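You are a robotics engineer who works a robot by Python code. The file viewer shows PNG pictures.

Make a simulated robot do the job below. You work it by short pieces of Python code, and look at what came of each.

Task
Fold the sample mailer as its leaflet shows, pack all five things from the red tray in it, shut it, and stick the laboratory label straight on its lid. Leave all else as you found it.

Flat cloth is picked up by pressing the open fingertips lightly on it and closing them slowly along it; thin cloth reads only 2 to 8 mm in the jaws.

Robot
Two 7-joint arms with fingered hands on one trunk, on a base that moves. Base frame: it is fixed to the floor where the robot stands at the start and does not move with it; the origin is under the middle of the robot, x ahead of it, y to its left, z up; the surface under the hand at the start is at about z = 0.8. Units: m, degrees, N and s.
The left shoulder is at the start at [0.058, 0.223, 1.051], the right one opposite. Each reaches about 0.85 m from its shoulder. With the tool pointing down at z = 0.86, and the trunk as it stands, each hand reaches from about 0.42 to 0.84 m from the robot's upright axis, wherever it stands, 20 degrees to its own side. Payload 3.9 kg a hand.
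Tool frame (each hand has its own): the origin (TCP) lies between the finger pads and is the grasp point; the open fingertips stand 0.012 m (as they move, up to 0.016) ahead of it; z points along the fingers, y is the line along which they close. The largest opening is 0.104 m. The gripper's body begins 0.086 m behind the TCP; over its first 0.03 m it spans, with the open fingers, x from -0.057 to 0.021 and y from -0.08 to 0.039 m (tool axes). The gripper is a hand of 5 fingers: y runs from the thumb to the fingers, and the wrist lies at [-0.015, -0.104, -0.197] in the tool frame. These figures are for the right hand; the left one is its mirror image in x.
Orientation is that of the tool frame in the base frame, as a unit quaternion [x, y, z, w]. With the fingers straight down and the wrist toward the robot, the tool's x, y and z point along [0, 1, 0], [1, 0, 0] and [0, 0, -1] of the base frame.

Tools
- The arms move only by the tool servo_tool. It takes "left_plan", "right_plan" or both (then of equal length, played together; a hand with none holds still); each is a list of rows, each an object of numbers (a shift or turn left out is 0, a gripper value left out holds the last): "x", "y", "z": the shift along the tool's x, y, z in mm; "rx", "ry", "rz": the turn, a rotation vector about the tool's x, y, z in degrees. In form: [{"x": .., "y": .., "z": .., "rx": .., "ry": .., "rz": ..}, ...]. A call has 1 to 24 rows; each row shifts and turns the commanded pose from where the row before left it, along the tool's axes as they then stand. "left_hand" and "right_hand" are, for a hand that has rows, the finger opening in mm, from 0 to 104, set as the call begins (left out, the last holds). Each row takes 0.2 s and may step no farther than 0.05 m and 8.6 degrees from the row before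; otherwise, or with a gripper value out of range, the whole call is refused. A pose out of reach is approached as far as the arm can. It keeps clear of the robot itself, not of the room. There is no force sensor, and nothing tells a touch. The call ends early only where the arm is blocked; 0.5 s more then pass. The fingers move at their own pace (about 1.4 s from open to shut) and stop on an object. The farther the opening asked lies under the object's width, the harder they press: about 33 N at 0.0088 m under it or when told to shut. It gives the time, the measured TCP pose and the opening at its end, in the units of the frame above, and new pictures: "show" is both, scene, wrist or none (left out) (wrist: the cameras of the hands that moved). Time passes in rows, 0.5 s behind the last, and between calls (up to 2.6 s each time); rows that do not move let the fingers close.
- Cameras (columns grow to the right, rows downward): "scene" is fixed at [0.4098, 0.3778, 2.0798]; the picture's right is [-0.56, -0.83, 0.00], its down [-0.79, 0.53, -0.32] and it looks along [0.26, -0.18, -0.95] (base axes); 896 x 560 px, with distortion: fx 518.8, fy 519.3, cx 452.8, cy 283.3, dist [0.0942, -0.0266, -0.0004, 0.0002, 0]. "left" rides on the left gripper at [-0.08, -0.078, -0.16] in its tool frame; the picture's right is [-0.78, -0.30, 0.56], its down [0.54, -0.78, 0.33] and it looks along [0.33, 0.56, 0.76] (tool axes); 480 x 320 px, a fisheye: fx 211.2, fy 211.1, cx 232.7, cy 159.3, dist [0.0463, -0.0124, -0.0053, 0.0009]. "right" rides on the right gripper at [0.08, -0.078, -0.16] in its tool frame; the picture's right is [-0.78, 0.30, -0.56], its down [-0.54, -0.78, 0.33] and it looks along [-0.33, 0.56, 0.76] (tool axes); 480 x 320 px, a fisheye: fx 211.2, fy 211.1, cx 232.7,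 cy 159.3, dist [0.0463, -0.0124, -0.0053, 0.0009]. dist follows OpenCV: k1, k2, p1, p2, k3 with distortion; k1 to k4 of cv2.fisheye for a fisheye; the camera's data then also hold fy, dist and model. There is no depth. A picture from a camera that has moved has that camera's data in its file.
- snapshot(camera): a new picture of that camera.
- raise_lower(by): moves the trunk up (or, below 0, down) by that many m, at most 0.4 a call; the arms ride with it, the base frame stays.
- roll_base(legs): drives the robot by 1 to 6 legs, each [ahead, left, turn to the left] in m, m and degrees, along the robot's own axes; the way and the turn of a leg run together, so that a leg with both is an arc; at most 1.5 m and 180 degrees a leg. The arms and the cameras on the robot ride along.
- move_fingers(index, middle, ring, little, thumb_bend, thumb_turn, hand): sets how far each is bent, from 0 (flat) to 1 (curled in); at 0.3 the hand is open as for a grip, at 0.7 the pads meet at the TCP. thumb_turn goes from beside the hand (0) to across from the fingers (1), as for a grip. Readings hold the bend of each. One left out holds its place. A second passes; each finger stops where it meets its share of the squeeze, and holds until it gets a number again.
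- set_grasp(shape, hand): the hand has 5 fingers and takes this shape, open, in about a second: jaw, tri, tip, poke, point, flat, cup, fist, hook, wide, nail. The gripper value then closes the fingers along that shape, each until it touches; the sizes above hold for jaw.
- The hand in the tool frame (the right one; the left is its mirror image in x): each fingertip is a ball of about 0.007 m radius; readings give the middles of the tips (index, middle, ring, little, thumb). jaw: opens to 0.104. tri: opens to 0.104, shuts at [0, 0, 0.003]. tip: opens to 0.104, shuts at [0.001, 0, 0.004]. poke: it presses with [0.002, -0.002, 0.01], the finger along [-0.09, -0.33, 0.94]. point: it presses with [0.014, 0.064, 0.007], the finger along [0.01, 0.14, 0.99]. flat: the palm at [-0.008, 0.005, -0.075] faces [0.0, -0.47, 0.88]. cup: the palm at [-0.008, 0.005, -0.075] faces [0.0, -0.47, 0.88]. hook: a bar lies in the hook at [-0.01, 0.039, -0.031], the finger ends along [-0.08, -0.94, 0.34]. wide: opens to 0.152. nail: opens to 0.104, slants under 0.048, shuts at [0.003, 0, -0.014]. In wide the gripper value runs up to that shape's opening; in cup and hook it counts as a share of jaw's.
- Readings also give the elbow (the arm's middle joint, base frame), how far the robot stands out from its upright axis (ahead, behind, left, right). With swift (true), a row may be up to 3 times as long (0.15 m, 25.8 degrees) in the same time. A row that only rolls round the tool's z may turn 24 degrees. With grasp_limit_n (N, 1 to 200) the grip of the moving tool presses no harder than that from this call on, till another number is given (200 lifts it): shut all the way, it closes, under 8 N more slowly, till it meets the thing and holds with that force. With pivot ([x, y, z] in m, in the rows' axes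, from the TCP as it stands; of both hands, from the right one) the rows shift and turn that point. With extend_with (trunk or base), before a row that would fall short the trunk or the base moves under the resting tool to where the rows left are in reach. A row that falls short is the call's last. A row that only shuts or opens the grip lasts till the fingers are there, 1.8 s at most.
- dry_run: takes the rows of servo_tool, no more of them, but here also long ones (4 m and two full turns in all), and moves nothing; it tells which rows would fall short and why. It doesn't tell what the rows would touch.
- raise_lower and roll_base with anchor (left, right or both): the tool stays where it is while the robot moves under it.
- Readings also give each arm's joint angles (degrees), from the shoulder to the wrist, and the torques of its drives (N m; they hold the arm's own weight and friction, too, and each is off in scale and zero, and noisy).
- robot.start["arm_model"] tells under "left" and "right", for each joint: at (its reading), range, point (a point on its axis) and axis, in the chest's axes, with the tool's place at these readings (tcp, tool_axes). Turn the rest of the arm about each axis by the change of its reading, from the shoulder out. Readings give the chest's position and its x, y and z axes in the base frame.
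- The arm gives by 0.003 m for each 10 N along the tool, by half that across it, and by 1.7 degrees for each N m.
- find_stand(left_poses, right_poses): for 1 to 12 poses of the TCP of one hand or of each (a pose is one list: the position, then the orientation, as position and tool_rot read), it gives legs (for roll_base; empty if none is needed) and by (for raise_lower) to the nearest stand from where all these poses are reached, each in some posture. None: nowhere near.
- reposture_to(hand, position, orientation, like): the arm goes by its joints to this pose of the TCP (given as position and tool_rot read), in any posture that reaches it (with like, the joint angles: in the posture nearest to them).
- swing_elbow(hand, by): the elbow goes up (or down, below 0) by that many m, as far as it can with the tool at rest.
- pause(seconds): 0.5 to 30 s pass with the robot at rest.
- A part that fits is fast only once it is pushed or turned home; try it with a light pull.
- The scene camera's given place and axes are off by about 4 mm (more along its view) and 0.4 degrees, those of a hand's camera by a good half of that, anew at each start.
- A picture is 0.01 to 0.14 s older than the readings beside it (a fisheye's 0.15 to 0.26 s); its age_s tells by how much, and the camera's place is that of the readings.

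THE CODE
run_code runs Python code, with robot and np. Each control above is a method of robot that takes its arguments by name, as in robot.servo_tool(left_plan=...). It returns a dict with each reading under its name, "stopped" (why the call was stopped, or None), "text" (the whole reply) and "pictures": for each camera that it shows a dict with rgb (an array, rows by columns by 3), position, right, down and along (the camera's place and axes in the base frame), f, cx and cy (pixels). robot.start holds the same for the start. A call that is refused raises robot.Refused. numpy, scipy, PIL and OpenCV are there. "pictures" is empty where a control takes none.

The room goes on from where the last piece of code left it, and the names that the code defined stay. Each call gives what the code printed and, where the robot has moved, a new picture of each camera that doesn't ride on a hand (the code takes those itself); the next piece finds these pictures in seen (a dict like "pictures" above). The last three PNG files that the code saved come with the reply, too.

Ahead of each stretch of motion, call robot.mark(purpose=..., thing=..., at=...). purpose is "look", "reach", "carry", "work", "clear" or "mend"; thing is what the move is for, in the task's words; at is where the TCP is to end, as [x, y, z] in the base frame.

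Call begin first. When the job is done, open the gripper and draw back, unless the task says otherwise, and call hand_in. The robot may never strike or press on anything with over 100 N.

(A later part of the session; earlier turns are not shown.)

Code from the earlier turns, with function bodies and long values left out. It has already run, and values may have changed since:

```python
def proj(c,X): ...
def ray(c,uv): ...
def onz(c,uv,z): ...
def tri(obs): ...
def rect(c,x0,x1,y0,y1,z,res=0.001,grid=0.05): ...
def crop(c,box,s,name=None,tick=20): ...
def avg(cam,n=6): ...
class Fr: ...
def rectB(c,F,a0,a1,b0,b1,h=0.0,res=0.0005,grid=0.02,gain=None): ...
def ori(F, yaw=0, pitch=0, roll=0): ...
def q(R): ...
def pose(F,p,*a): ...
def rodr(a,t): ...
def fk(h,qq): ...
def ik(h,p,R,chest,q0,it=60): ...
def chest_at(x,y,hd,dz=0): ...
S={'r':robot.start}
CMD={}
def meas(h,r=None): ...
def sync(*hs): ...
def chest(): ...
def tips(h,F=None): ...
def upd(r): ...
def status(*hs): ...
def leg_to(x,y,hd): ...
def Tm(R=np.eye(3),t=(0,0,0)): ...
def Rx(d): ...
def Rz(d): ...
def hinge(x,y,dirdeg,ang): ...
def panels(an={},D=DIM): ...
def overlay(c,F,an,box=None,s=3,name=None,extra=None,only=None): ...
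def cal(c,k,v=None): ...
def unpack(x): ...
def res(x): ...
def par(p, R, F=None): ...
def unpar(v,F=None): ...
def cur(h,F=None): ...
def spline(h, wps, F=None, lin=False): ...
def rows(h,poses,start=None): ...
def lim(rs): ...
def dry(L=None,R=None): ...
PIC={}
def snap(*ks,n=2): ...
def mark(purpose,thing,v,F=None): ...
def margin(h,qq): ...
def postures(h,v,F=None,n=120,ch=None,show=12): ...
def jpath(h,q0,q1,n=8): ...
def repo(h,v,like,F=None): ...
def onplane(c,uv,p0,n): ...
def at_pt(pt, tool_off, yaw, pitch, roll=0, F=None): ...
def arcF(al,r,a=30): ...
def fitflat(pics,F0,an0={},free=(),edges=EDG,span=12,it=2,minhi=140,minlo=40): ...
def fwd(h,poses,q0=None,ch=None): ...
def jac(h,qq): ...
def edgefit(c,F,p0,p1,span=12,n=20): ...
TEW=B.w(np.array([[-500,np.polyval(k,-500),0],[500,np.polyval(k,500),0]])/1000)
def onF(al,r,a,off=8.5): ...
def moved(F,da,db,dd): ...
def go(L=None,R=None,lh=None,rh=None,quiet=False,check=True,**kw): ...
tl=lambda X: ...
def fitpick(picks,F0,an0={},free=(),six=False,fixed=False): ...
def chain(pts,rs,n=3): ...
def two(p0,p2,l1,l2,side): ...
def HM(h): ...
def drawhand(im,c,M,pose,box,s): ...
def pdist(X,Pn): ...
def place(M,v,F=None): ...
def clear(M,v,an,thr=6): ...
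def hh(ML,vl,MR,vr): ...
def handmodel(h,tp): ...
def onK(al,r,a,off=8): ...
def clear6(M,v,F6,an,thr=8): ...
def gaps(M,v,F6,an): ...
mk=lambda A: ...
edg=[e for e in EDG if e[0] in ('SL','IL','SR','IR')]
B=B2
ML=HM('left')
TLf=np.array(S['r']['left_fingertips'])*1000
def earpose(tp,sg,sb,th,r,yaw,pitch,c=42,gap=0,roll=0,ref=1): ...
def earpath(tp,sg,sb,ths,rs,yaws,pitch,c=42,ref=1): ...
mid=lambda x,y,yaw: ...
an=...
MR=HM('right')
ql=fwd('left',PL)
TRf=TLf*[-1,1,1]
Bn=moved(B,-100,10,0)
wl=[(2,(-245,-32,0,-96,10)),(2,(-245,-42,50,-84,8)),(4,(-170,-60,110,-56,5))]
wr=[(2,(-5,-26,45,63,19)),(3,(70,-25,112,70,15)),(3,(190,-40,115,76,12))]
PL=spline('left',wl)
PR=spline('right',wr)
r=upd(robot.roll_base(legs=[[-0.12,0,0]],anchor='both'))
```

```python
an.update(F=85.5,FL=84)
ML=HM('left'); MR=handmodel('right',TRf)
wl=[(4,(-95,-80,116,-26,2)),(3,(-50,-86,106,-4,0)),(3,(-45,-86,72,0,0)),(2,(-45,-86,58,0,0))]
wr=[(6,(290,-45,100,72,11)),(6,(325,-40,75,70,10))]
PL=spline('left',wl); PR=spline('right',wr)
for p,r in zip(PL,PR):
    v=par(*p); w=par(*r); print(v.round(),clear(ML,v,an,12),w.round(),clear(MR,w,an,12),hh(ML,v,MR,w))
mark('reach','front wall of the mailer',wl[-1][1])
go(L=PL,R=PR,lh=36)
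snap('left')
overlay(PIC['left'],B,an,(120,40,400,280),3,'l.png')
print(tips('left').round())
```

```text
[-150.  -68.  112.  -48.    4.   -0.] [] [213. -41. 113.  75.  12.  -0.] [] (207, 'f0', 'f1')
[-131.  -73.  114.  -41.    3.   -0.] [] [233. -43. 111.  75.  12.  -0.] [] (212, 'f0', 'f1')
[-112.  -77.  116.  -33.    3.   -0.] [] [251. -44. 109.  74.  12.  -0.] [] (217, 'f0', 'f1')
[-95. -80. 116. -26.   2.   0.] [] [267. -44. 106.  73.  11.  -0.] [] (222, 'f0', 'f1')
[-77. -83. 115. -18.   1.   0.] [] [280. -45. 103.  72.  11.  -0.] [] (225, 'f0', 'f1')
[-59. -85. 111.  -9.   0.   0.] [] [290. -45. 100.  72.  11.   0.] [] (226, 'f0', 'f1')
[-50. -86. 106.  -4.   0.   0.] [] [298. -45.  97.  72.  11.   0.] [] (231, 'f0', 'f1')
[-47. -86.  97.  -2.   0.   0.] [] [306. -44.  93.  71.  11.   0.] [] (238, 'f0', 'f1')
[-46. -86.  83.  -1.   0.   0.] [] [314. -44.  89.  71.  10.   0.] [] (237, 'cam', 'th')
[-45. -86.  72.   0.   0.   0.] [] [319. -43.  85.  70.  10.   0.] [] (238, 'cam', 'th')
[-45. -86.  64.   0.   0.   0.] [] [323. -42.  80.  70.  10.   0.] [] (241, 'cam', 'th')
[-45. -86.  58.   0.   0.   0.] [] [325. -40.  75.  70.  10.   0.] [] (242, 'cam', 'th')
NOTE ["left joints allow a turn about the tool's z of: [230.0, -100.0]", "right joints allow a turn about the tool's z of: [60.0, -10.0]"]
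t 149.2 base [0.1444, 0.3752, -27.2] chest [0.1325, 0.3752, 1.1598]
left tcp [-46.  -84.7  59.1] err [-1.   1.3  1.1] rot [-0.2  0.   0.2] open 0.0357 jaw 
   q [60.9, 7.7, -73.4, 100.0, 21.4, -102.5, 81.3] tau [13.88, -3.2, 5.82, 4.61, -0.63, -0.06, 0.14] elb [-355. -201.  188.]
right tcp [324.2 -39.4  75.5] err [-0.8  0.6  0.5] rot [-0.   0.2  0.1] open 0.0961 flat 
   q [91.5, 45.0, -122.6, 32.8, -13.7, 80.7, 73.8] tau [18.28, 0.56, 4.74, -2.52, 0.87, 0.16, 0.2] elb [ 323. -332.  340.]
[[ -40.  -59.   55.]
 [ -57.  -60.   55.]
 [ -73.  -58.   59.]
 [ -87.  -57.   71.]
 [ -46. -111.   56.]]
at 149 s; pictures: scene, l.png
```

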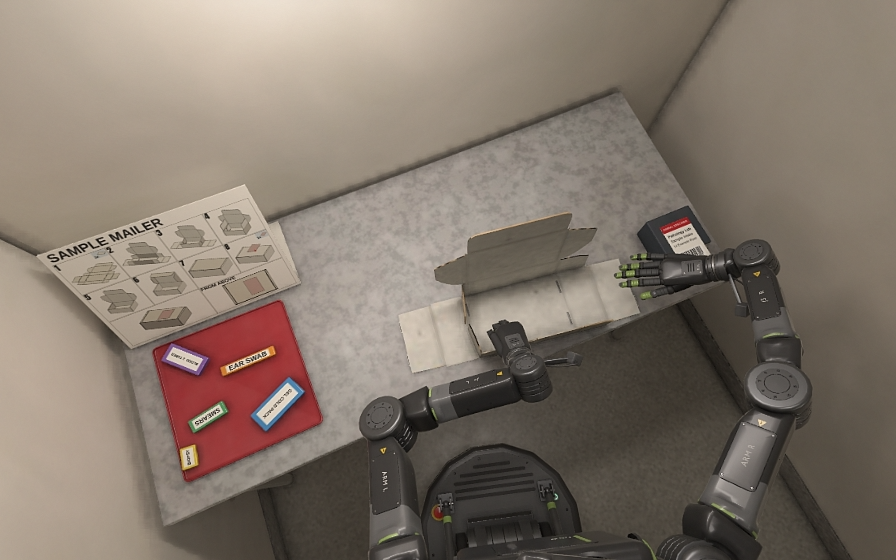

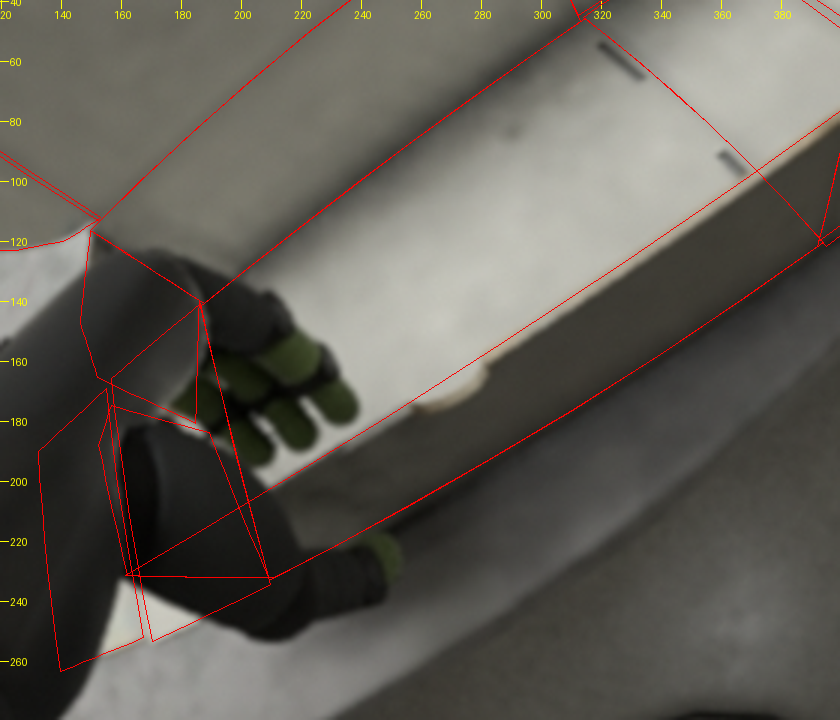

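```python
TE=np.array(TEW)[:,:2]; te=(TE[1]-TE[0])/np.linalg.norm(TE[1]-TE[0]); tn=np.array([-te[1],te[0]]); tn*=np.sign(tn[0])
def inside(F,a,b): return float((F.w([a/1000,b/1000,0])[:2]-TE[0])@tn*1000)
Bn=moved(B,-100,-26,-20)
for nm,ab in dict(centre=(0,0),corner=(300,-77),outer0=(300,0),floorFR=(128,-81),pinch=(-45,-81),tip=(262,-45),ring=(275,-25)).items(): print(nm,round(inside(B,*ab)),round(inside(Bn,*ab)))
# right-hand poses in the new frame
ths=np.r_[0,12,26,41,56,71,85,98,110,119,124]
def earseq(tp,M,sg,sb,rs,yaws,cs,nm,ths=ths):
    out=[]
    for th,r,y,c_ in zip(ths,rs,yaws,cs):
        v,k,rr=earpose(tp,sg,sb,th,r,y,10,c_,gap=-1.5*th/124); out.append(v); print(th,np.round(v),k,round(rr),clear(M,v,{**an,nm:th},5))
    return out
TRf=np.array(S['r']['right_fingertips'])*1000; MR=HM('right'); print(TRf)
KRp=earseq(TRf,MR,1,1,np.interp(ths,[0,60,85,124],[50,42,42,56]),np.interp(ths,[0,30,124],[88,87,76]),np.interp(ths,[0,41,124],[38,28,24]),'KR')
qq=fwd('right',[unpar(v,Bn) for v in KRp])
fwd('left',[unpar((-45,-86,58,0,0,0),Bn)])
print(cur('right',Bn).round())
```

```text
centre 127 116
corner 8 -94
outer0 84 -26
floorFR 29 -16
pinch 54 66
tip 45 -48
ring 63 -36
[[ 12.2  96.1 -24.1]
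 [-10.2 106.6 -20.2]
 [-31.7  95.5 -19.9]
 [-55.2  76.  -35.8]
 [ 40.6  55.8 -45.7]]
0 [276.  98.  -0.  88.  10.   0.] 0 60 [('f0', 'KR', -5)]
12 [279.  84.  -3.  88.  10.   0.] 0 63 [('f0', 'KR', -3)]
26 [278.  67.  -7.  87.  10.   0.] 0 65 [('f0', 'KR', -3)]
41 [272.  48. -10.  86.  10.   0.] 0 67 [('f0', 'KR', -2)]
56 [260.  32. -11.  84.  10.   0.] 0 67 [('f0', 'KR', -2), ('f1', 'KR', 4)]
71 [245.  20. -12.  82.  10.   0.] 0 67 [('f0', 'KR', -1), ('f1', 'KR', -1)]
85 [234.  13. -13.  81.  10.   0.] 1 42 [('f0', 'KR', 4), ('f1', 'KR', -1)]
98 [223.   5. -13.  79.  10.   0.] 1 47 [('f1', 'KR', -1)]
110 [211.  -1. -14.  78.  10.   0.] 1 51 [('f1', 'KR', 0)]
119 [201.  -3. -14.  77.  10.   0.] 1 54 [('f1', 'KR', 0), ('f2', 'KR', 4)]
124 [195.  -4. -14.  76.  10.   0.] 1 56 [('f1', 'KR', 0), ('f2', 'KR', 3)]
[(0, 24), (0, 23), (0, 22), (0, 21), (0, 19), (0, 18), (0, 16), (0, 15), (0, 14), (0, 13), (0, 13)] [  97.   48. -134.   97.  -18.   12.   95.] elb [ 336. -348.  360.]
[(0, 24)] [ 58.  36. -70. 120.  32. -84.  63.] elb [-516. -233.  206.]
[404. 132.  75.  90.  10.   0.]
at 149 s; pictures: none, as the robot has not moved
```

```python
Bn=moved(B,-100,-21,-20)
vp=(-45,-86,58,0,0,0)
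mark('carry','mailer',vp,Bn)
go(L=[CMD['left']],lh=0,quiet=True)
print(S['r']['left_opening'],tips('left').round())
v1=par(*unpar(vp,Bn))
PL=spline('left',[(1,cur('left')+0.05*(v1-cur('left'))),(7,cur('left')+0.95*(v1-cur('left'))),(1,v1),(2,v1+[0,0,-6,0,0,0])])
v0=np.array(KRp[0])
PR=spline('right',[(6,(360,130,45,89,10,0)),(3,(305,124,10,88,10,0)),(2,v0+[2,16,0,0,0,0])],Bn)
for i,(p,r) in enumerate(zip(PL,PR)):
    f=min(1,max(0,(i+.5)/8)); Fi=moved(B,-100*f,-21*f,-20*f); w=par(*r); print(par(*r,Bn).round(),clear6(MR,w,Fi,an,20))
go(L=PL,R=PR)
snap('scene','left','right')
B3,_=fitflat([PIC['scene'],PIC['right']],Bn,an,edges=edg,span=10)
overlay(PIC['scene'],B3,an,(345,195,650,385),4,'s.png')
overlay(PIC['left'],B3,an,(120,0,480,280),3,'l.png')
overlay(PIC['right'],B3,an,(0,0,480,320),2,'r.png')
```

```text
NOTE ["left joints allow a turn about the tool's z of: [230.0, -100.0]"]
0.0004 [[-40. -77.  55.]
 [-55. -79.  56.]
 [-73. -82.  58.]
 [-89. -82.  71.]
 [-46. -89.  57.]]
[404. 129.  73.  90.  10.   0.] []
[399. 129.  70.  90.  10.   0.] []
[391. 130.  65.  90.  10.   0.] []
[382. 130.  59.  89.  10.   0.] []
[371. 130.  52.  89.  10.   0.] []
[360. 130.  45.  89.  10.   0.] []
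[344. 129.  34.  89.  10.   0.] []
[324. 127.  21.  88.  10.   0.] []
[305. 124.  10.  88.  10.   0.] []
[291. 120.   4.  88.  10.   0.] [('f0', 'KR', 18)]
[278. 114.  -0.  88.  10.   0.] [('f0', 'KR', 11), ('th', 'KR', 20)]
NOTE ["left joints allow a turn about the tool's z of: [220.0, -110.0]", "right joints allow a turn about the tool's z of: [50.0, -30.0]"]
t 154.1 base [0.1444, 0.3752, -27.2] chest [0.1318, 0.377, 1.1585]
left tcp [-172.7  -85.1   58.3] err [-1.   1.3  6.3] rot [-0.4 -0.2 -0.2] open 0.0001 jaw 
   q [58.4, 36.6, -70.4, 119.3, 31.7, -83.1, 62.3] tau [9.23, -0.46, 3.63, 3.28, 0.27, 0.14, 0.12] elb [-516. -231.  206.]
right tcp [199.5 -10.3  -0.1] err [-0.9 -1.6  0.3] rot [-0.3  0.1  0.1] open 0.0961 flat 
   q [86.9, 40.6, -120.7, 50.5, -14.3, 56.4, 79.5] tau [17.96, -0.25, 6.51, -1.47, 0.92, 0.34, 0.07] elb [ 304. -315.  320.]
fit [10, 3] shift [  0.7 -58.6   0. ] deg -24.85 {} med 0.97
at 154 s; pictures: scene, s.png, l.png, r.png
```

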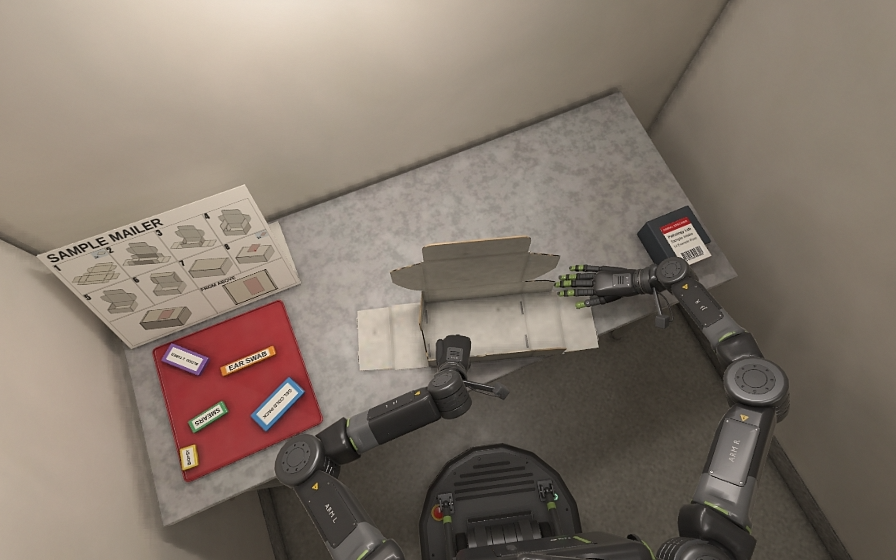

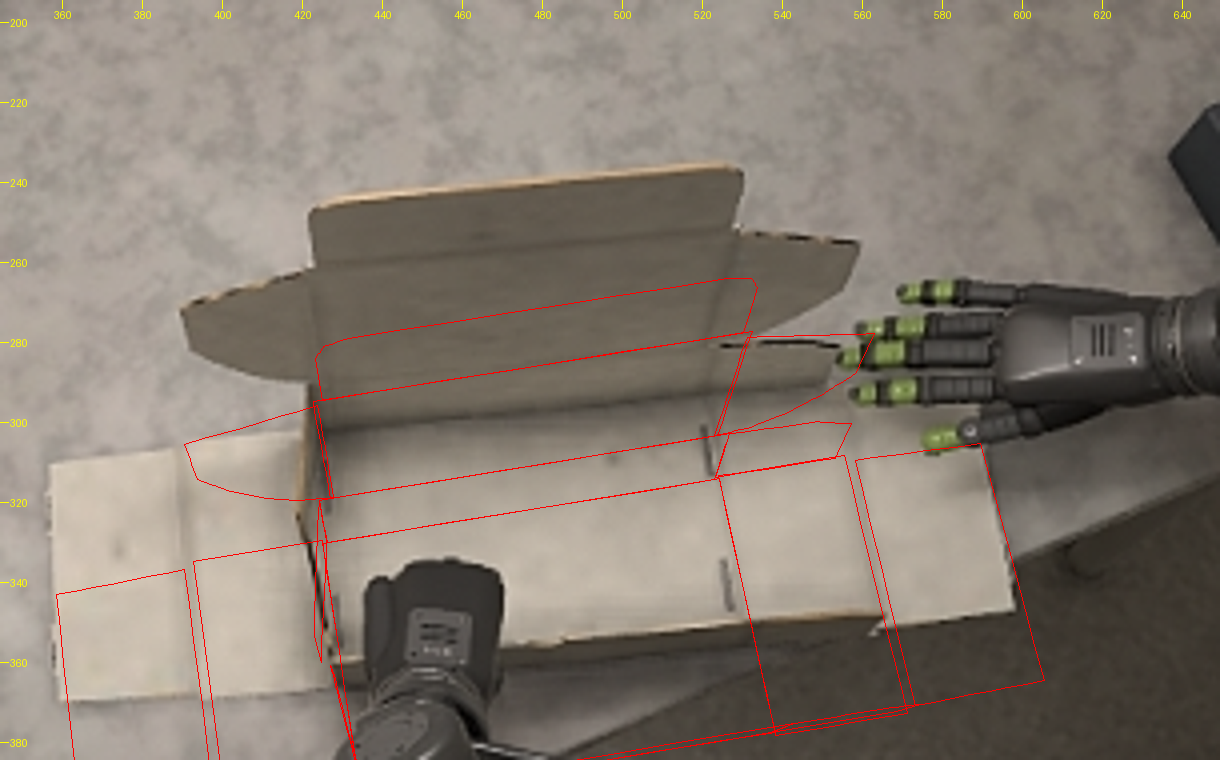

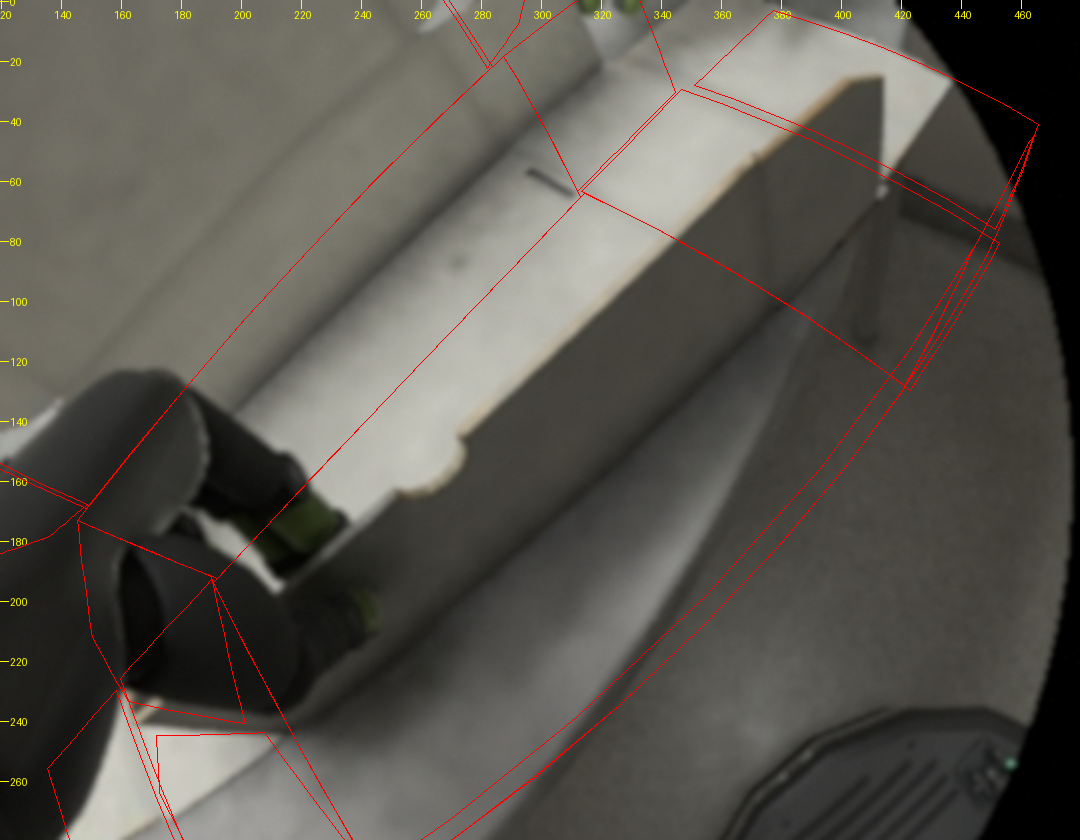

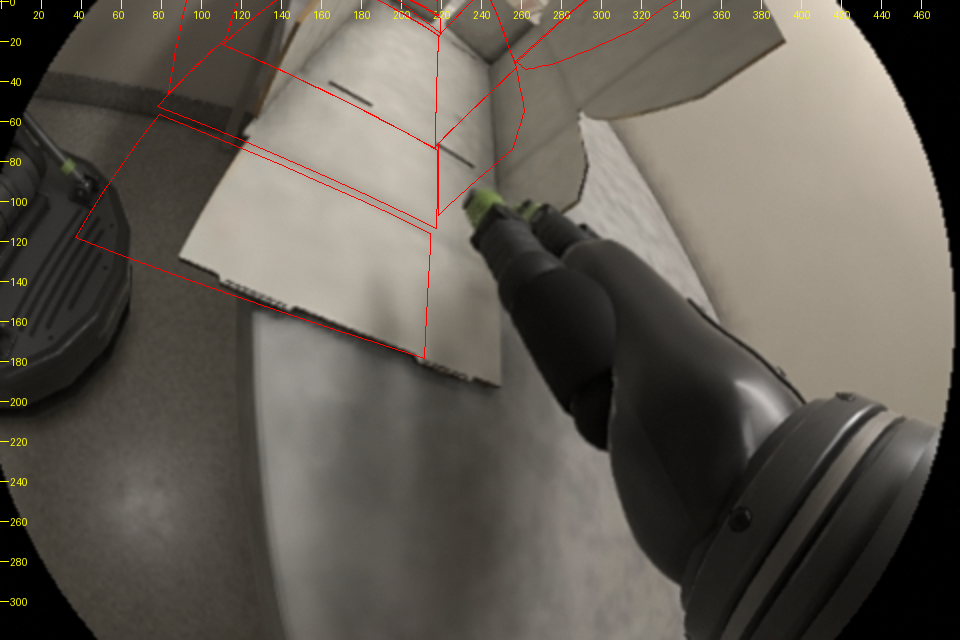

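```python
pk=[('scene','IL',1,(358.5,369.5)),('scene','IL',2,(357,310.5)),('scene','IR',2,(598,347)),('scene','WR',5,(559,255)),('scene','WL',5,(389.5,272)),('right','IR',2,(89.5,128)),('right','IR',1,(249,192)),('right','WR',5,(392,20.5))]
B3,an3=fitpick(pk,Bn,an,free=('K',))
B3,_=fitflat([PIC['scene'],PIC['right']],B3,an3,edges=edg,span=8)
overlay(PIC['scene'],B3,an3,(345,215,650,385),4,'s.png')
overlay(PIC['left'],B3,an3,(120,0,480,280),3,'l.png')
overlay(PIC['right'],B3,an3,(60,0,400,220),3,'r.png')
print(tips('right',B3).round(),tips('left',B3).round(),cur('left',B3).round(1),cur('right',B3).round(1))
for nm,ab in dict(centre=(0,0),corner=(300,-77),outer0=(300,0),floorFR=(128,-81),pinch=(-45,-81),tip=(262,-45),ring=(275,-25)).items(): print(nm,round(inside(B3,*ab)))
```

```text
pose [-17.7   3.   10.5   0.    0.    0. ] deg -29.1 {'K': 84.4} res [0.7 0.2 1.3 0.6 1.4 0.9 1.8 2.9]
fit [25, 10] shift [ 0.2 -0.8  0. ] deg -29.23 {} med 0.21
[[219.  63.  41.]
 [215.  88.  37.]
 [229. 106.  36.]
 [255. 124.  49.]
 [256.  25.  57.]] [[-37. -74.  55.]
 [-52. -74.  55.]
 [-70. -74.  59.]
 [-86. -72.  71.]
 [-44. -86.  56.]] [-43.1 -81.9  52.  -10.4   0.    0. ] [310.8  56.9  -0.4  77.6  10.    0. ]
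centre 131
corner -34
outer0 39
floorFR 15
pinch 68
tip 8
ring 23
at 154 s; pictures: s.png, l.png, r.png
```

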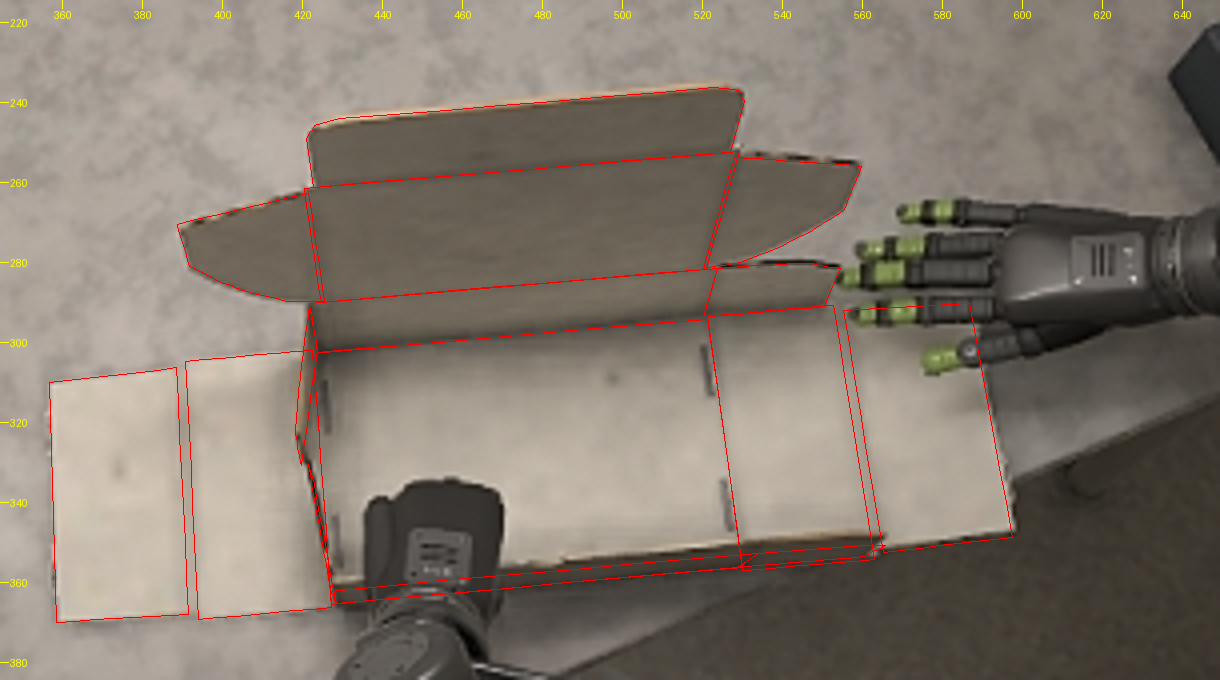

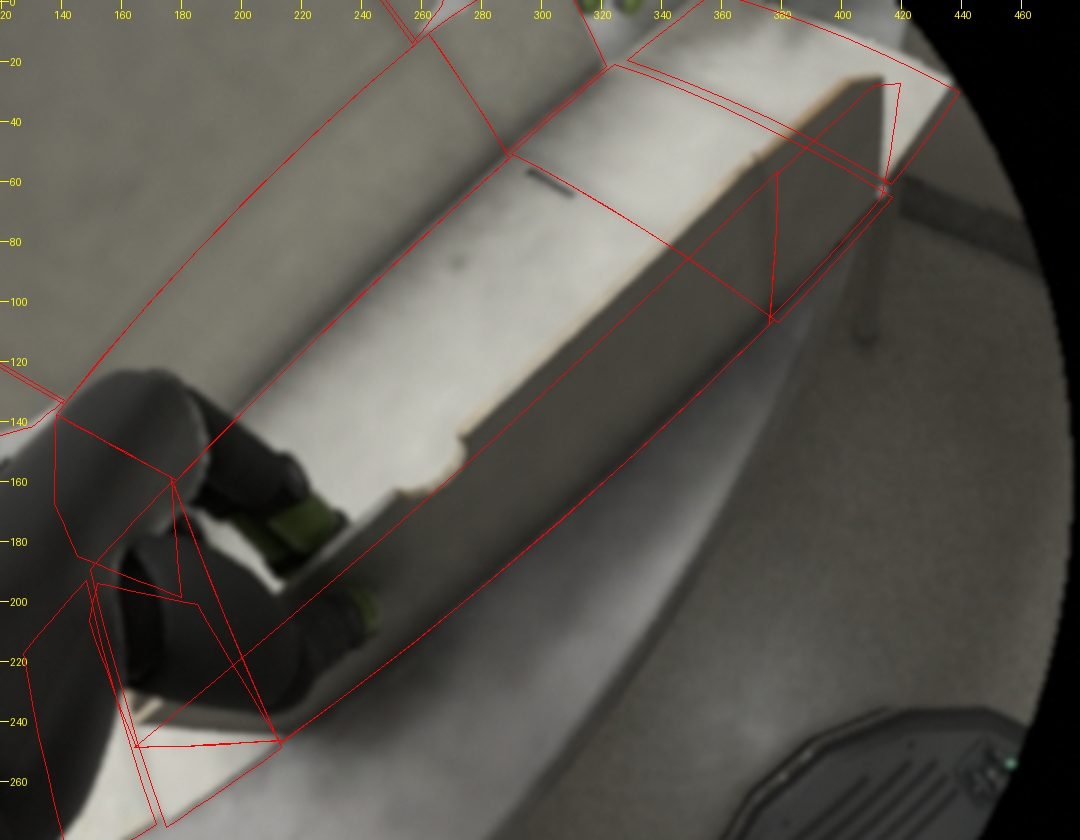

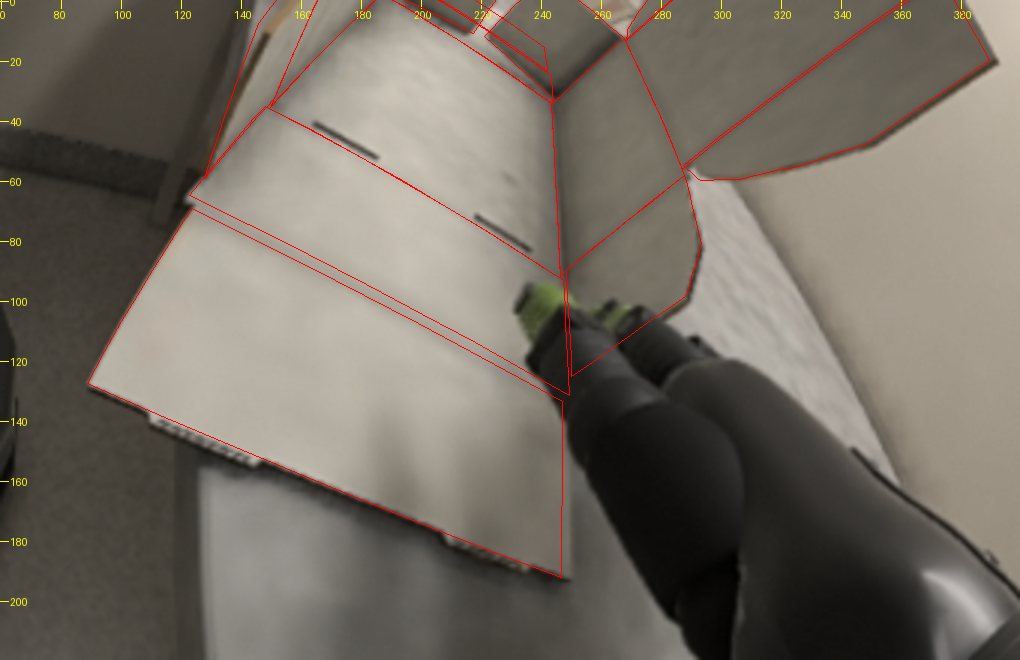

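```python
B=B3; an=an3; an['F']=90
KRp=earseq(TRf,MR,1,1,np.interp(ths,[0,60,85,124],[52,42,42,56]),np.interp(ths,[0,30,124],[82,83,76]),np.interp(ths,[0,41,124],[38,28,24]),'KR')
v0=np.array(KRp[0])
wp=[(2,(314,84,0,79,10,0)),(1,(303,101,0,80,10,0)),(2,v0+[2,12,0,0,0,0])]+[(1,v) for v in KRp]
PR=spline('right',wp)
for p in PR[:6]: v=par(*p); print(v.round(),clear(MR,v,an,12))
fwd('right',PR); dry(R=PR)
```

```text
0 [276.  89.  -0.  82.  10.   0.] 0 60 [('f0', 'KR', -7)]
12 [279.  76.  -3.  82.  10.   0.] 0 63 [('f0', 'KR', -4)]
26 [278.  60.  -7.  83.  10.   0.] 0 65 [('f0', 'KR', -3)]
41 [272.  43. -10.  82.  10.   0.] 0 67 [('f0', 'KR', -2)]
56 [260.  28. -11.  81.  10.   0.] 0 67 [('f0', 'KR', -2)]
71 [245.  16. -12.  80.  10.   0.] 0 67 [('f0', 'KR', -1), ('f1', 'KR', 0)]
85 [233.  10. -13.  79.  10.   0.] 1 42 [('f0', 'KR', 3), ('f1', 'KR', -1)]
98 [223.   3. -13.  78.  10.   0.] 1 47 [('f1', 'KR', -1)]
110 [211.  -2. -14.  77.  10.   0.] 1 51 [('f1', 'KR', 0)]
119 [201.  -4. -14.  76.  10.   0.] 1 54 [('f1', 'KR', 0), ('f2', 'KR', 5)]
124 [195.  -4. -14.  76.  10.   0.] 1 56 [('f1', 'KR', 0), ('f2', 'KR', 3)]
[314.  69.  -0.  78.  10.  -0.] []
[314.  84.   0.  79.  10.   0.] []
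[303. 101.   0.  80.  10.   0.] []
[288. 101.  -0.  81.  10.   0.] [('f0', 'KR', 8)]
[278. 101.  -0.  82.  10.   0.] [('f0', 'KR', 4)]
[276.  89.  -0.  82.  10.   0.] [('f0', 'KR', -7)]
[(0, 27), (0, 27), (3, 7), (2, 5), (1, 5), (0, 26), (0, 28), (0, 27), (0, 26), (0, 25), (0, 24), (0, 23), (0, 22), (0, 21), (0, 21), (0, 21)] [  92.   41. -126.   79.  -17.   30.   90.] elb [ 466. -228.  339.]
right 16 (np.float64(20.2), np.float64(1.2))
   every row is in reach
right fingertips at the last pose, as now bent (base frame): [[0.582, 0.066, 0.828], [0.606, 0.057, 0.824], [0.614, 0.036, 0.823], [0.616, 0.004, 0.836], [0.531, 0.054, 0.842]]
at 154 s; pictures: scene
```

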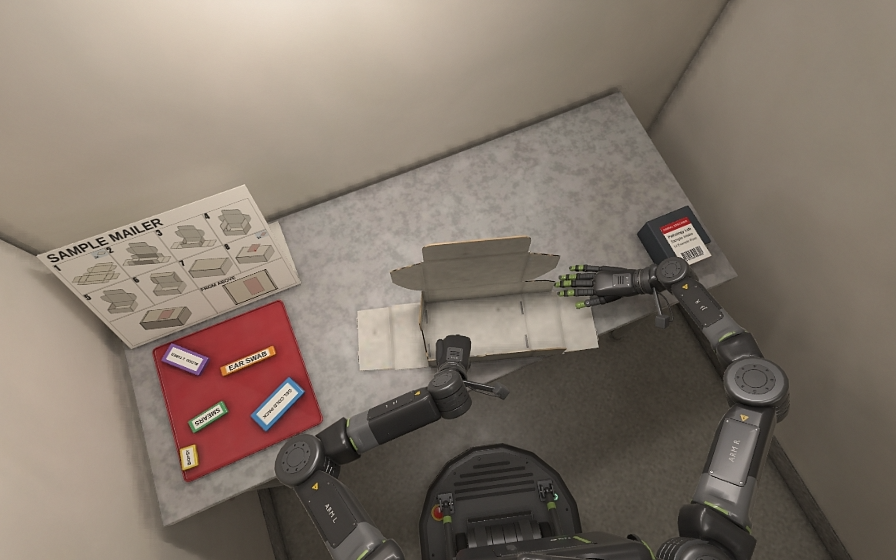

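```python
KRp=earseq(TRf,MR,1,1,np.interp(ths,[0,26,60,85,124],[60,53,43,42,56]),np.interp(ths,[0,40,124],[73,79,76]),np.interp(ths,[0,41,124],[38,28,24]),'KR')
v0=np.array(KRp[0])
wp=[(2,(312,70,0,74,10,0)),(1,(301,85,0,73,10,0)),(2,v0+[2,14,0,0,0,0])]+[(1,v) for v in KRp]
PR=spline('right',wp)
for p in PR[:6]: v=par(*p); print(v.round(),clear(MR,v,an,12))
fwd('right',PR)
mark('work','right back ear of the mailer',KRp[-1])
go(R=PR+[PR[-1]]*3)
snap('scene','left','right'); an['KR']=124
overlay(PIC['scene'],B,an,(345,215,650,385),4,'s.png')
overlay(PIC['left'],B,an,(200,0,480,200),3,'l.png')
```

```text
0 [279.  74.  -0.  73.  10.   0.] 0 64 [('f0', 'KR', -8)]
12 [282.  63.  -3.  75.  10.   0.] 0 67 [('f0', 'KR', -5)]
26 [281.  49.  -7.  77.  10.   0.] 0 69 [('f0', 'KR', -3)]
41 [273.  36. -10.  79.  10.   0.] 0 69 [('f0', 'KR', -2)]
56 [260.  23. -11.  78.  10.   0.] 0 68 [('f0', 'KR', -2)]
71 [245.  13. -12.  78.  10.   0.] 0 67 [('f0', 'KR', -1), ('f1', 'KR', 1)]
85 [233.   8. -13.  77.  10.   0.] 1 42 [('f0', 'KR', 3), ('f1', 'KR', -1)]
98 [222.   1. -13.  77.  10.   0.] 1 47 [('f1', 'KR', -1)]
110 [210.  -3. -14.  76.  10.   0.] 1 51 [('f1', 'KR', 0)]
119 [201.  -4. -14.  76.  10.   0.] 1 54 [('f1', 'KR', 0), ('f2', 'KR', 5)]
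124 [195.  -4. -14.  76.  10.   0.] 1 56 [('f1', 'KR', 0), ('f2', 'KR', 3)]
[312.  61.  -0.  76.  10.   0.] [('f1', 'KR', 10)]
[312.  70.   0.  74.  10.   0.] [('f0', 'KR', 11)]
[301.  85.   0.  73.  10.   0.] [('f0', 'KR', 9)]
[289.  88.  -0.  73.  10.   0.] [('f0', 'KR', 7)]
[281.  88.  -0.  73.  10.   0.] [('f0', 'KR', 5)]
[279.  74.  -0.  73.  10.   0.] [('f0', 'KR', -8), ('f1', 'KR', 11)]
[(0, 26), (0, 27), (0, 27), (0, 27), (0, 27), (0, 26), (0, 26), (0, 26), (0, 25), (0, 24), (0, 23), (0, 23), (0, 22), (0, 21), (0, 21), (0, 21)] [  92.   41. -126.   79.  -18.   30.   90.] elb [ 466. -228.  338.]
NOTE ["right joints allow a turn about the tool's z of: [220.0, -360.0]"]
t 158.8 base [0.1444, 0.3752, -27.2] chest [0.1322, 0.3763, 1.1576]
right tcp [193.8  -3.3 -13.7] err [-1.4  0.3  0.7] rot [0.2 0.1 0.1] open 0.0961 flat 
   q [92.9, 40.8, -127.4, 79.7, -16.6, 29.3, 89.8] tau [17.33, -0.71, 7.64, -0.8, 0.52, -0.19, 0.18] elb [ 466. -226.  342.]
at 159 s; pictures: scene, s.png, l.png
```

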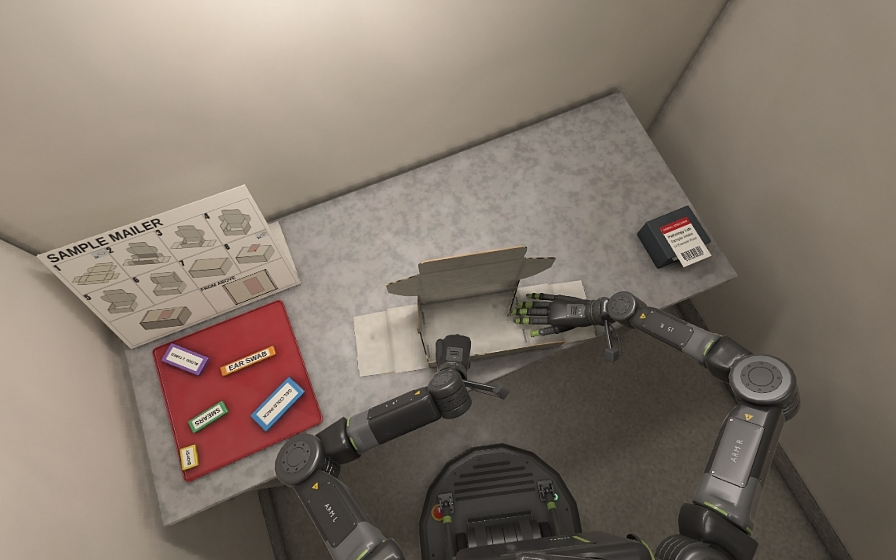

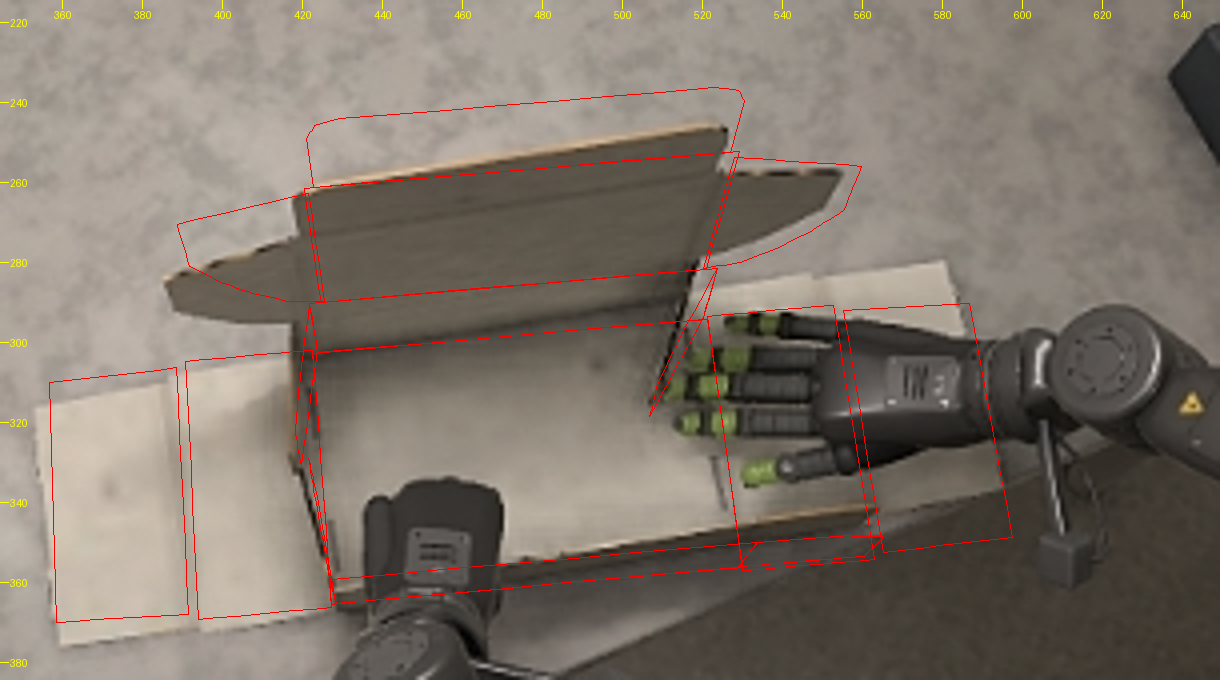

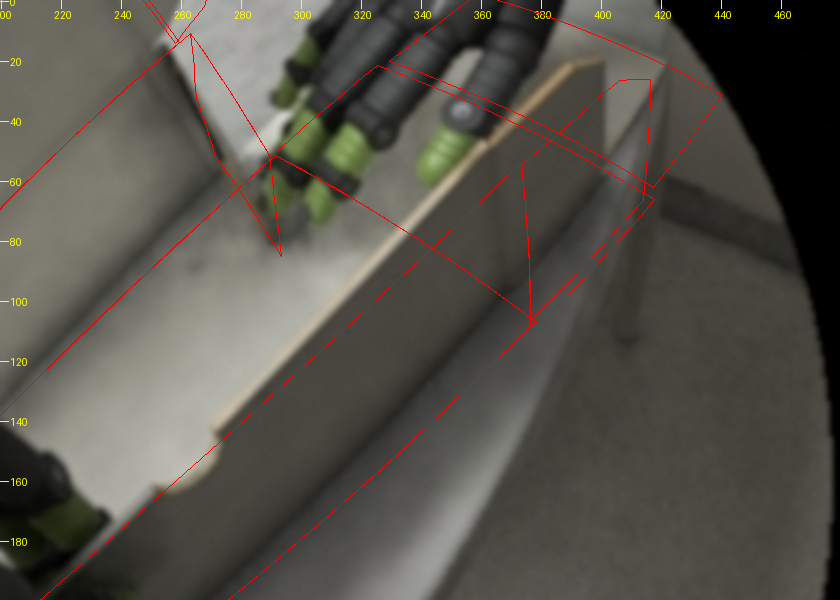

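```python
pk=[('scene','IL',1,(359.5,375.5)),('scene','IL',2,(353.5,316.5)),('scene','IR',1,(580.5,279.5)),('scene','WR',5,(554.5,257)),('scene','WL',5,(385.5,284.5)),('left','FR',2,(400.5,19))]
B3,an3=fitpick(pk,B,an,free=('K','F'))
B3,_=fitflat([PIC['scene'],PIC['right']],B3,an3,edges=edg,span=8)
tp=tips('right',B3); print(tp.round(1))
d=tp[1,:2]-[125,81]; r_=np.hypot(*d); th=np.degrees(np.arctan2(-d[1],d[0])+np.arcsin(8.2/r_)); print('ear',th,r_)
an3['KR']=th
overlay(PIC['scene'],B3,an3,(345,215,650,385),4,'s.png')
overlay(PIC['left'],B3,an3,(120,0,480,260),3,'l.png')
overlay(PIC['right'],B3,an3,(60,0,400,220),3,'r.png')
print(cur('left',B3).round(1),cur('right',B3).round(1),tips('left',B3).round(), S['r']['left_joint torques'])
```

```text
pose [-4.7  8.5  4.4  0.   0.   0. ] deg -24.8 {'K': 91.2, 'F': 86.0} res [0.4 0.3 0.2 0.6 0.5 0.2]
fit [24, 4] shift [-0.1 -0.9  0. ] deg -24.88 {} med 0.12
[[107.5  -8.8  26.5]
 [104.4  15.4  23. ]
 [121.3  32.8  22.2]
 [149.5  48.2  34.5]
 [139.4 -50.   41.5]]
ear 114.3217809008694 68.76871241973005
[-44.9 -86.3  52.  -14.7   0.    0. ] [198.6 -26.4 -14.4  71.6  10.    0. ] [[-38. -79.  55.]
 [-55. -79.  55.]
 [-71. -78.  60.]
 [-87. -73.  71.]
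 [-46. -91.  56.]] [8.75, 0.25, 3.31, 3.14, 0.19, -0.26, -0.01]
at 159 s; pictures: s.png, l.png, r.png
```

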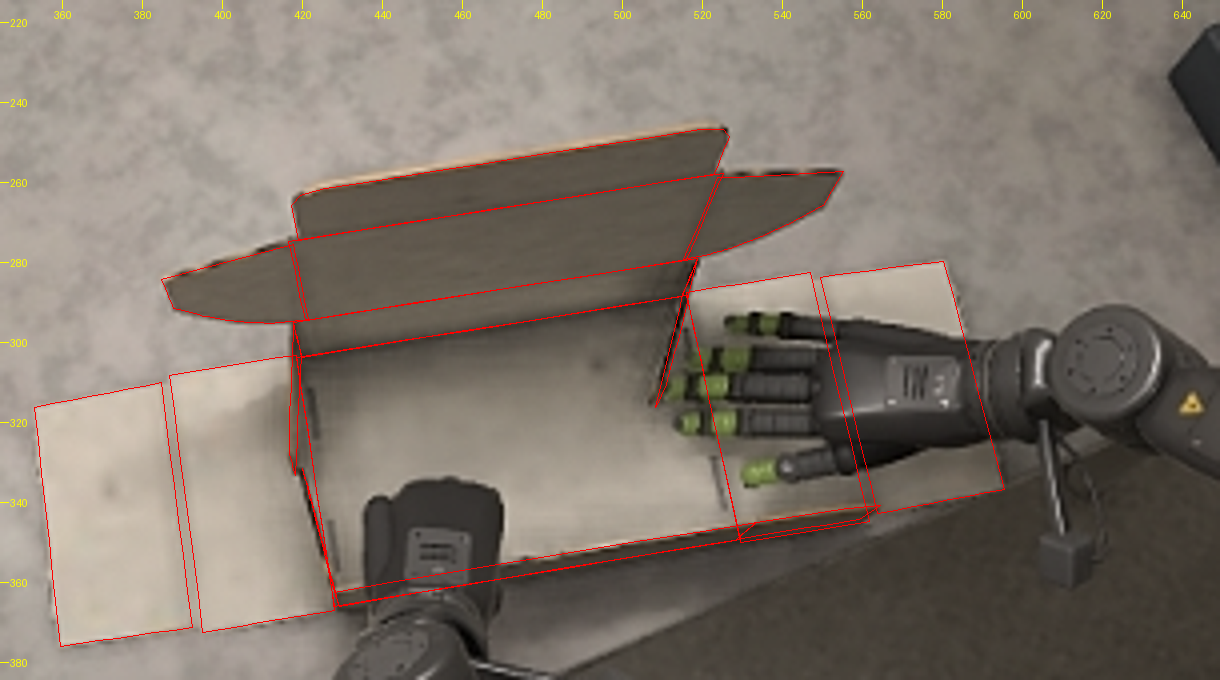

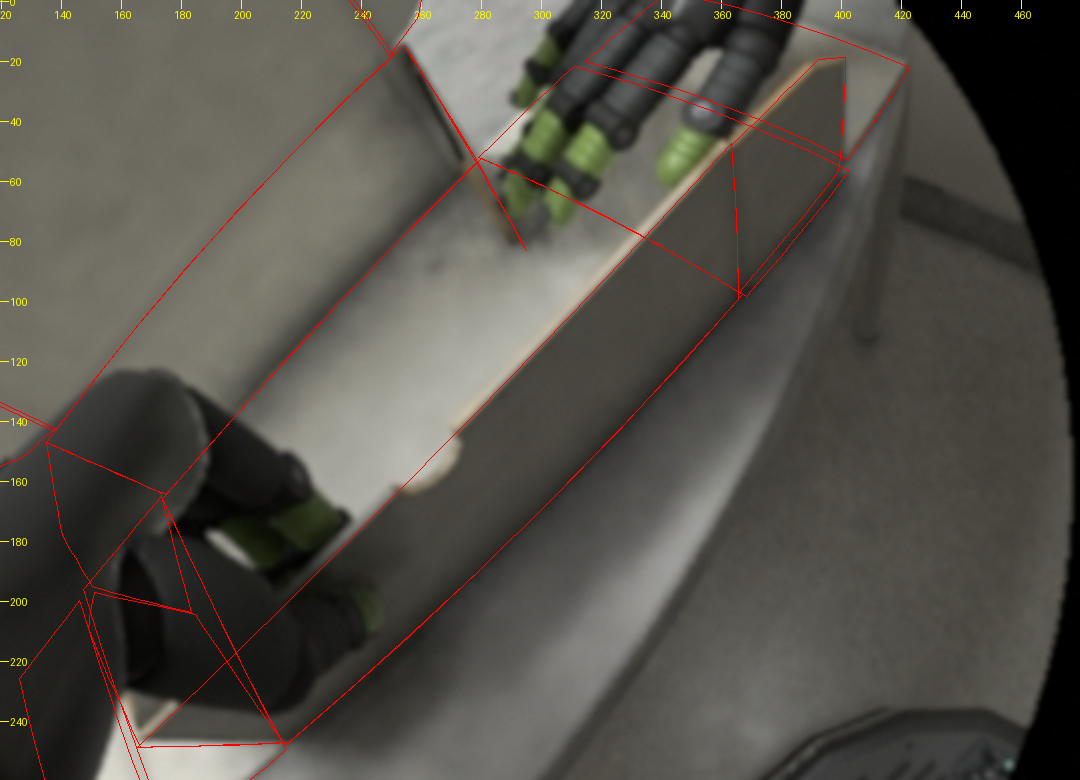

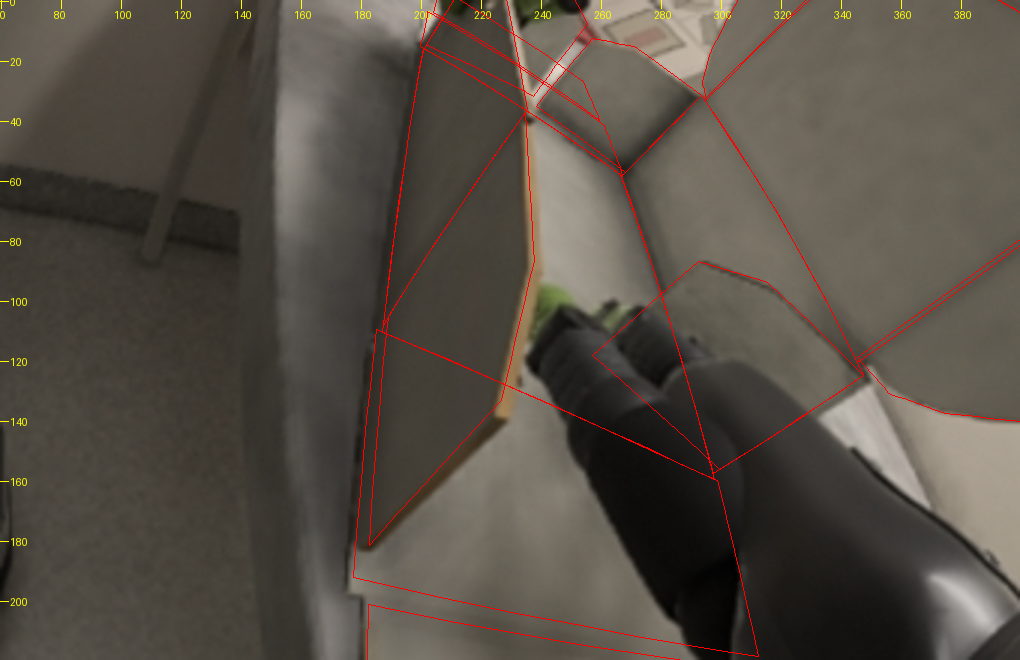

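```python
B=B3; an=an3
v=cur('right'); vend=v+[-6,3,0,0,0,0]
FRp=earseq(TRf,MR,1,-1,np.interp(ths,[0,60,85,124],[50,42,42,56]),np.interp(ths,[0,30,124],[76,78,99]),np.interp(ths,[0,41,124],[38,28,24]),'FR')
an['KR']=85
mid=lambda x,y,yaw,c=40:at_pt((x,y,c),TRf[1],yaw,10)
v0=np.array(FRp[0])
wp=[(2,vend),(4,vend),(2,mid(155,12,72,30)),(2,mid(216,-24,74)),(2,mid(226,-84,77)),(2,mid(200,-124,77)),(1,v0+[0,-9,0,0,0,0])]
PR=spline('right',wp)
for p in PR[6:]: v=par(*p); print(v.round(),clear(MR,v,an,15))
fwd('right',PR+[unpar(v) for v in FRp])
PL=spline('left',[(2,cur('left')+[0,0,-6,0,0,0])])
mark('reach','right front ear of the mailer',wp[-1][1])
go(L=PL,R=PR)
snap('scene','left','right')
B3,_=fitflat([PIC['scene'],PIC['right']],B,an,edges=edg,span=8)
overlay(PIC['scene'],B3,an,(345,215,650,385),4,'s.png')
overlay(PIC['left'],B3,an,(120,0,480,260),3,'l.png')
print(tips('right',B3).round())
```

```text
0 [ 271. -142.   -0.   76.   10.    0.] 2 66 [('f2', 'FR', -2)]
12 [ 274. -126.   -3.   77.   10.    0.] 2 67 [('f2', 'FR', -2)]
26 [ 272. -108.   -7.   78.   10.    0.] 2 68 [('f2', 'FR', -2)]
41 [265. -88. -10.  80.  10.   0.] 2 68 [('f1', 'FR', 4), ('f2', 'FR', -2)]
56 [255. -71. -11.  84.  10.   0.] 2 67 [('f1', 'FR', -1), ('f2', 'FR', -1)]
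71 [246. -59. -12.  87.  10.   0.] 1 42 [('f1', 'FR', -1), ('f2', 'FR', 3)]
85 [237. -49. -13.  90.  10.   0.] 1 42 [('f1', 'FR', -1)]
98 [227. -38. -13.  93.  10.   0.] 1 47 [('f1', 'FR', -1)]
110 [216. -31. -14.  96.  10.   0.] 1 51 [('f0', 'FR', 5), ('f1', 'FR', -1)]
119 [207. -27. -14.  98.  10.   0.] 1 54 [('f0', 'FR', 2), ('f1', 'FR', 0)]
124 [201. -25. -14.  99.  10.   0.] 1 56 [('f0', 'FR', 0), ('f1', 'FR', 0)]
[213. -25. -12.  72.  10.   0.] [('f0', 'KR', 4), ('f1', 'KR', -7), ('f2', 'KR', 0)]
[248. -29.  -8.  72.  10.   0.] []
[284. -41.  -2.  73.  10.   0.] []
[311. -62.   2.  74.  10.   0.] []
[319. -89.   2.  76.  10.   0.] []
[ 323. -117.    2.   77.   10.    0.] []
[ 314. -143.    2.   77.   10.    0.] []
[ 297. -157.    2.   77.   10.    0.] []
[ 271. -151.   -0.   76.   10.    0.] [('f2', 'FR', 7), ('f3', 'FR', 7)]
[(0, 20), (0, 20), (0, 20), (0, 20), (0, 20), (0, 20), (0, 20), (0, 21), (0, 20), (0, 20), (0, 18), (0, 16), (0, 14), (0, 12), (0, 12), (0, 13), (0, 15), (0, 17), (0, 20), (0, 21), (0, 23), (0, 24), (0, 24), (0, 25), (0, 25), (0, 26)] [  87.   31. -121.   57.  -19.   61.   72.] elb [ 407. -240.  315.]
NOTE ["left joints allow a turn about the tool's z of: [220.0, -110.0]", "right joints allow a turn about the tool's z of: [20.0, -320.0]"]
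t 162.3 base [0.1444, 0.3752, -27.2] chest [0.1313, 0.377, 1.16]
left tcp [-45.1 -84.4  56.2] err [-0.2  2.  10.2] rot [-0.9 -0.2 -0.4] open 0.0 jaw 
   q [58.1, 36.4, -70.5, 119.1, 30.9, -82.8, 62.5] tau [5.02, 0.45, 0.42, 1.82, 1.05, -0.2, 0.07] elb [-376. -264.  205.]
right tcp [ 270.9 -152.3   -0.1] err [-0.1 -1.4  0.3] rot [ 0.3  0.1 -0.3] open 0.0961 flat 
   q [92.9, 66.3, -124.1, 102.4, -38.0, 32.6, 94.3] tau [12.44, 0.19, 7.38, 0.65, 0.6, -0.21, 0.14] elb [ 541. -385.  346.]
fit [32] shift [-0.1  0.   0. ] deg -24.9 {} med 0.1
[[ 180. -143.   40.]
 [ 175. -118.   37.]
 [ 190. -100.   36.]
 [ 217.  -82.   48.]
 [ 215. -181.   55.]]
at 162 s; pictures: scene, s.png, l.png
```

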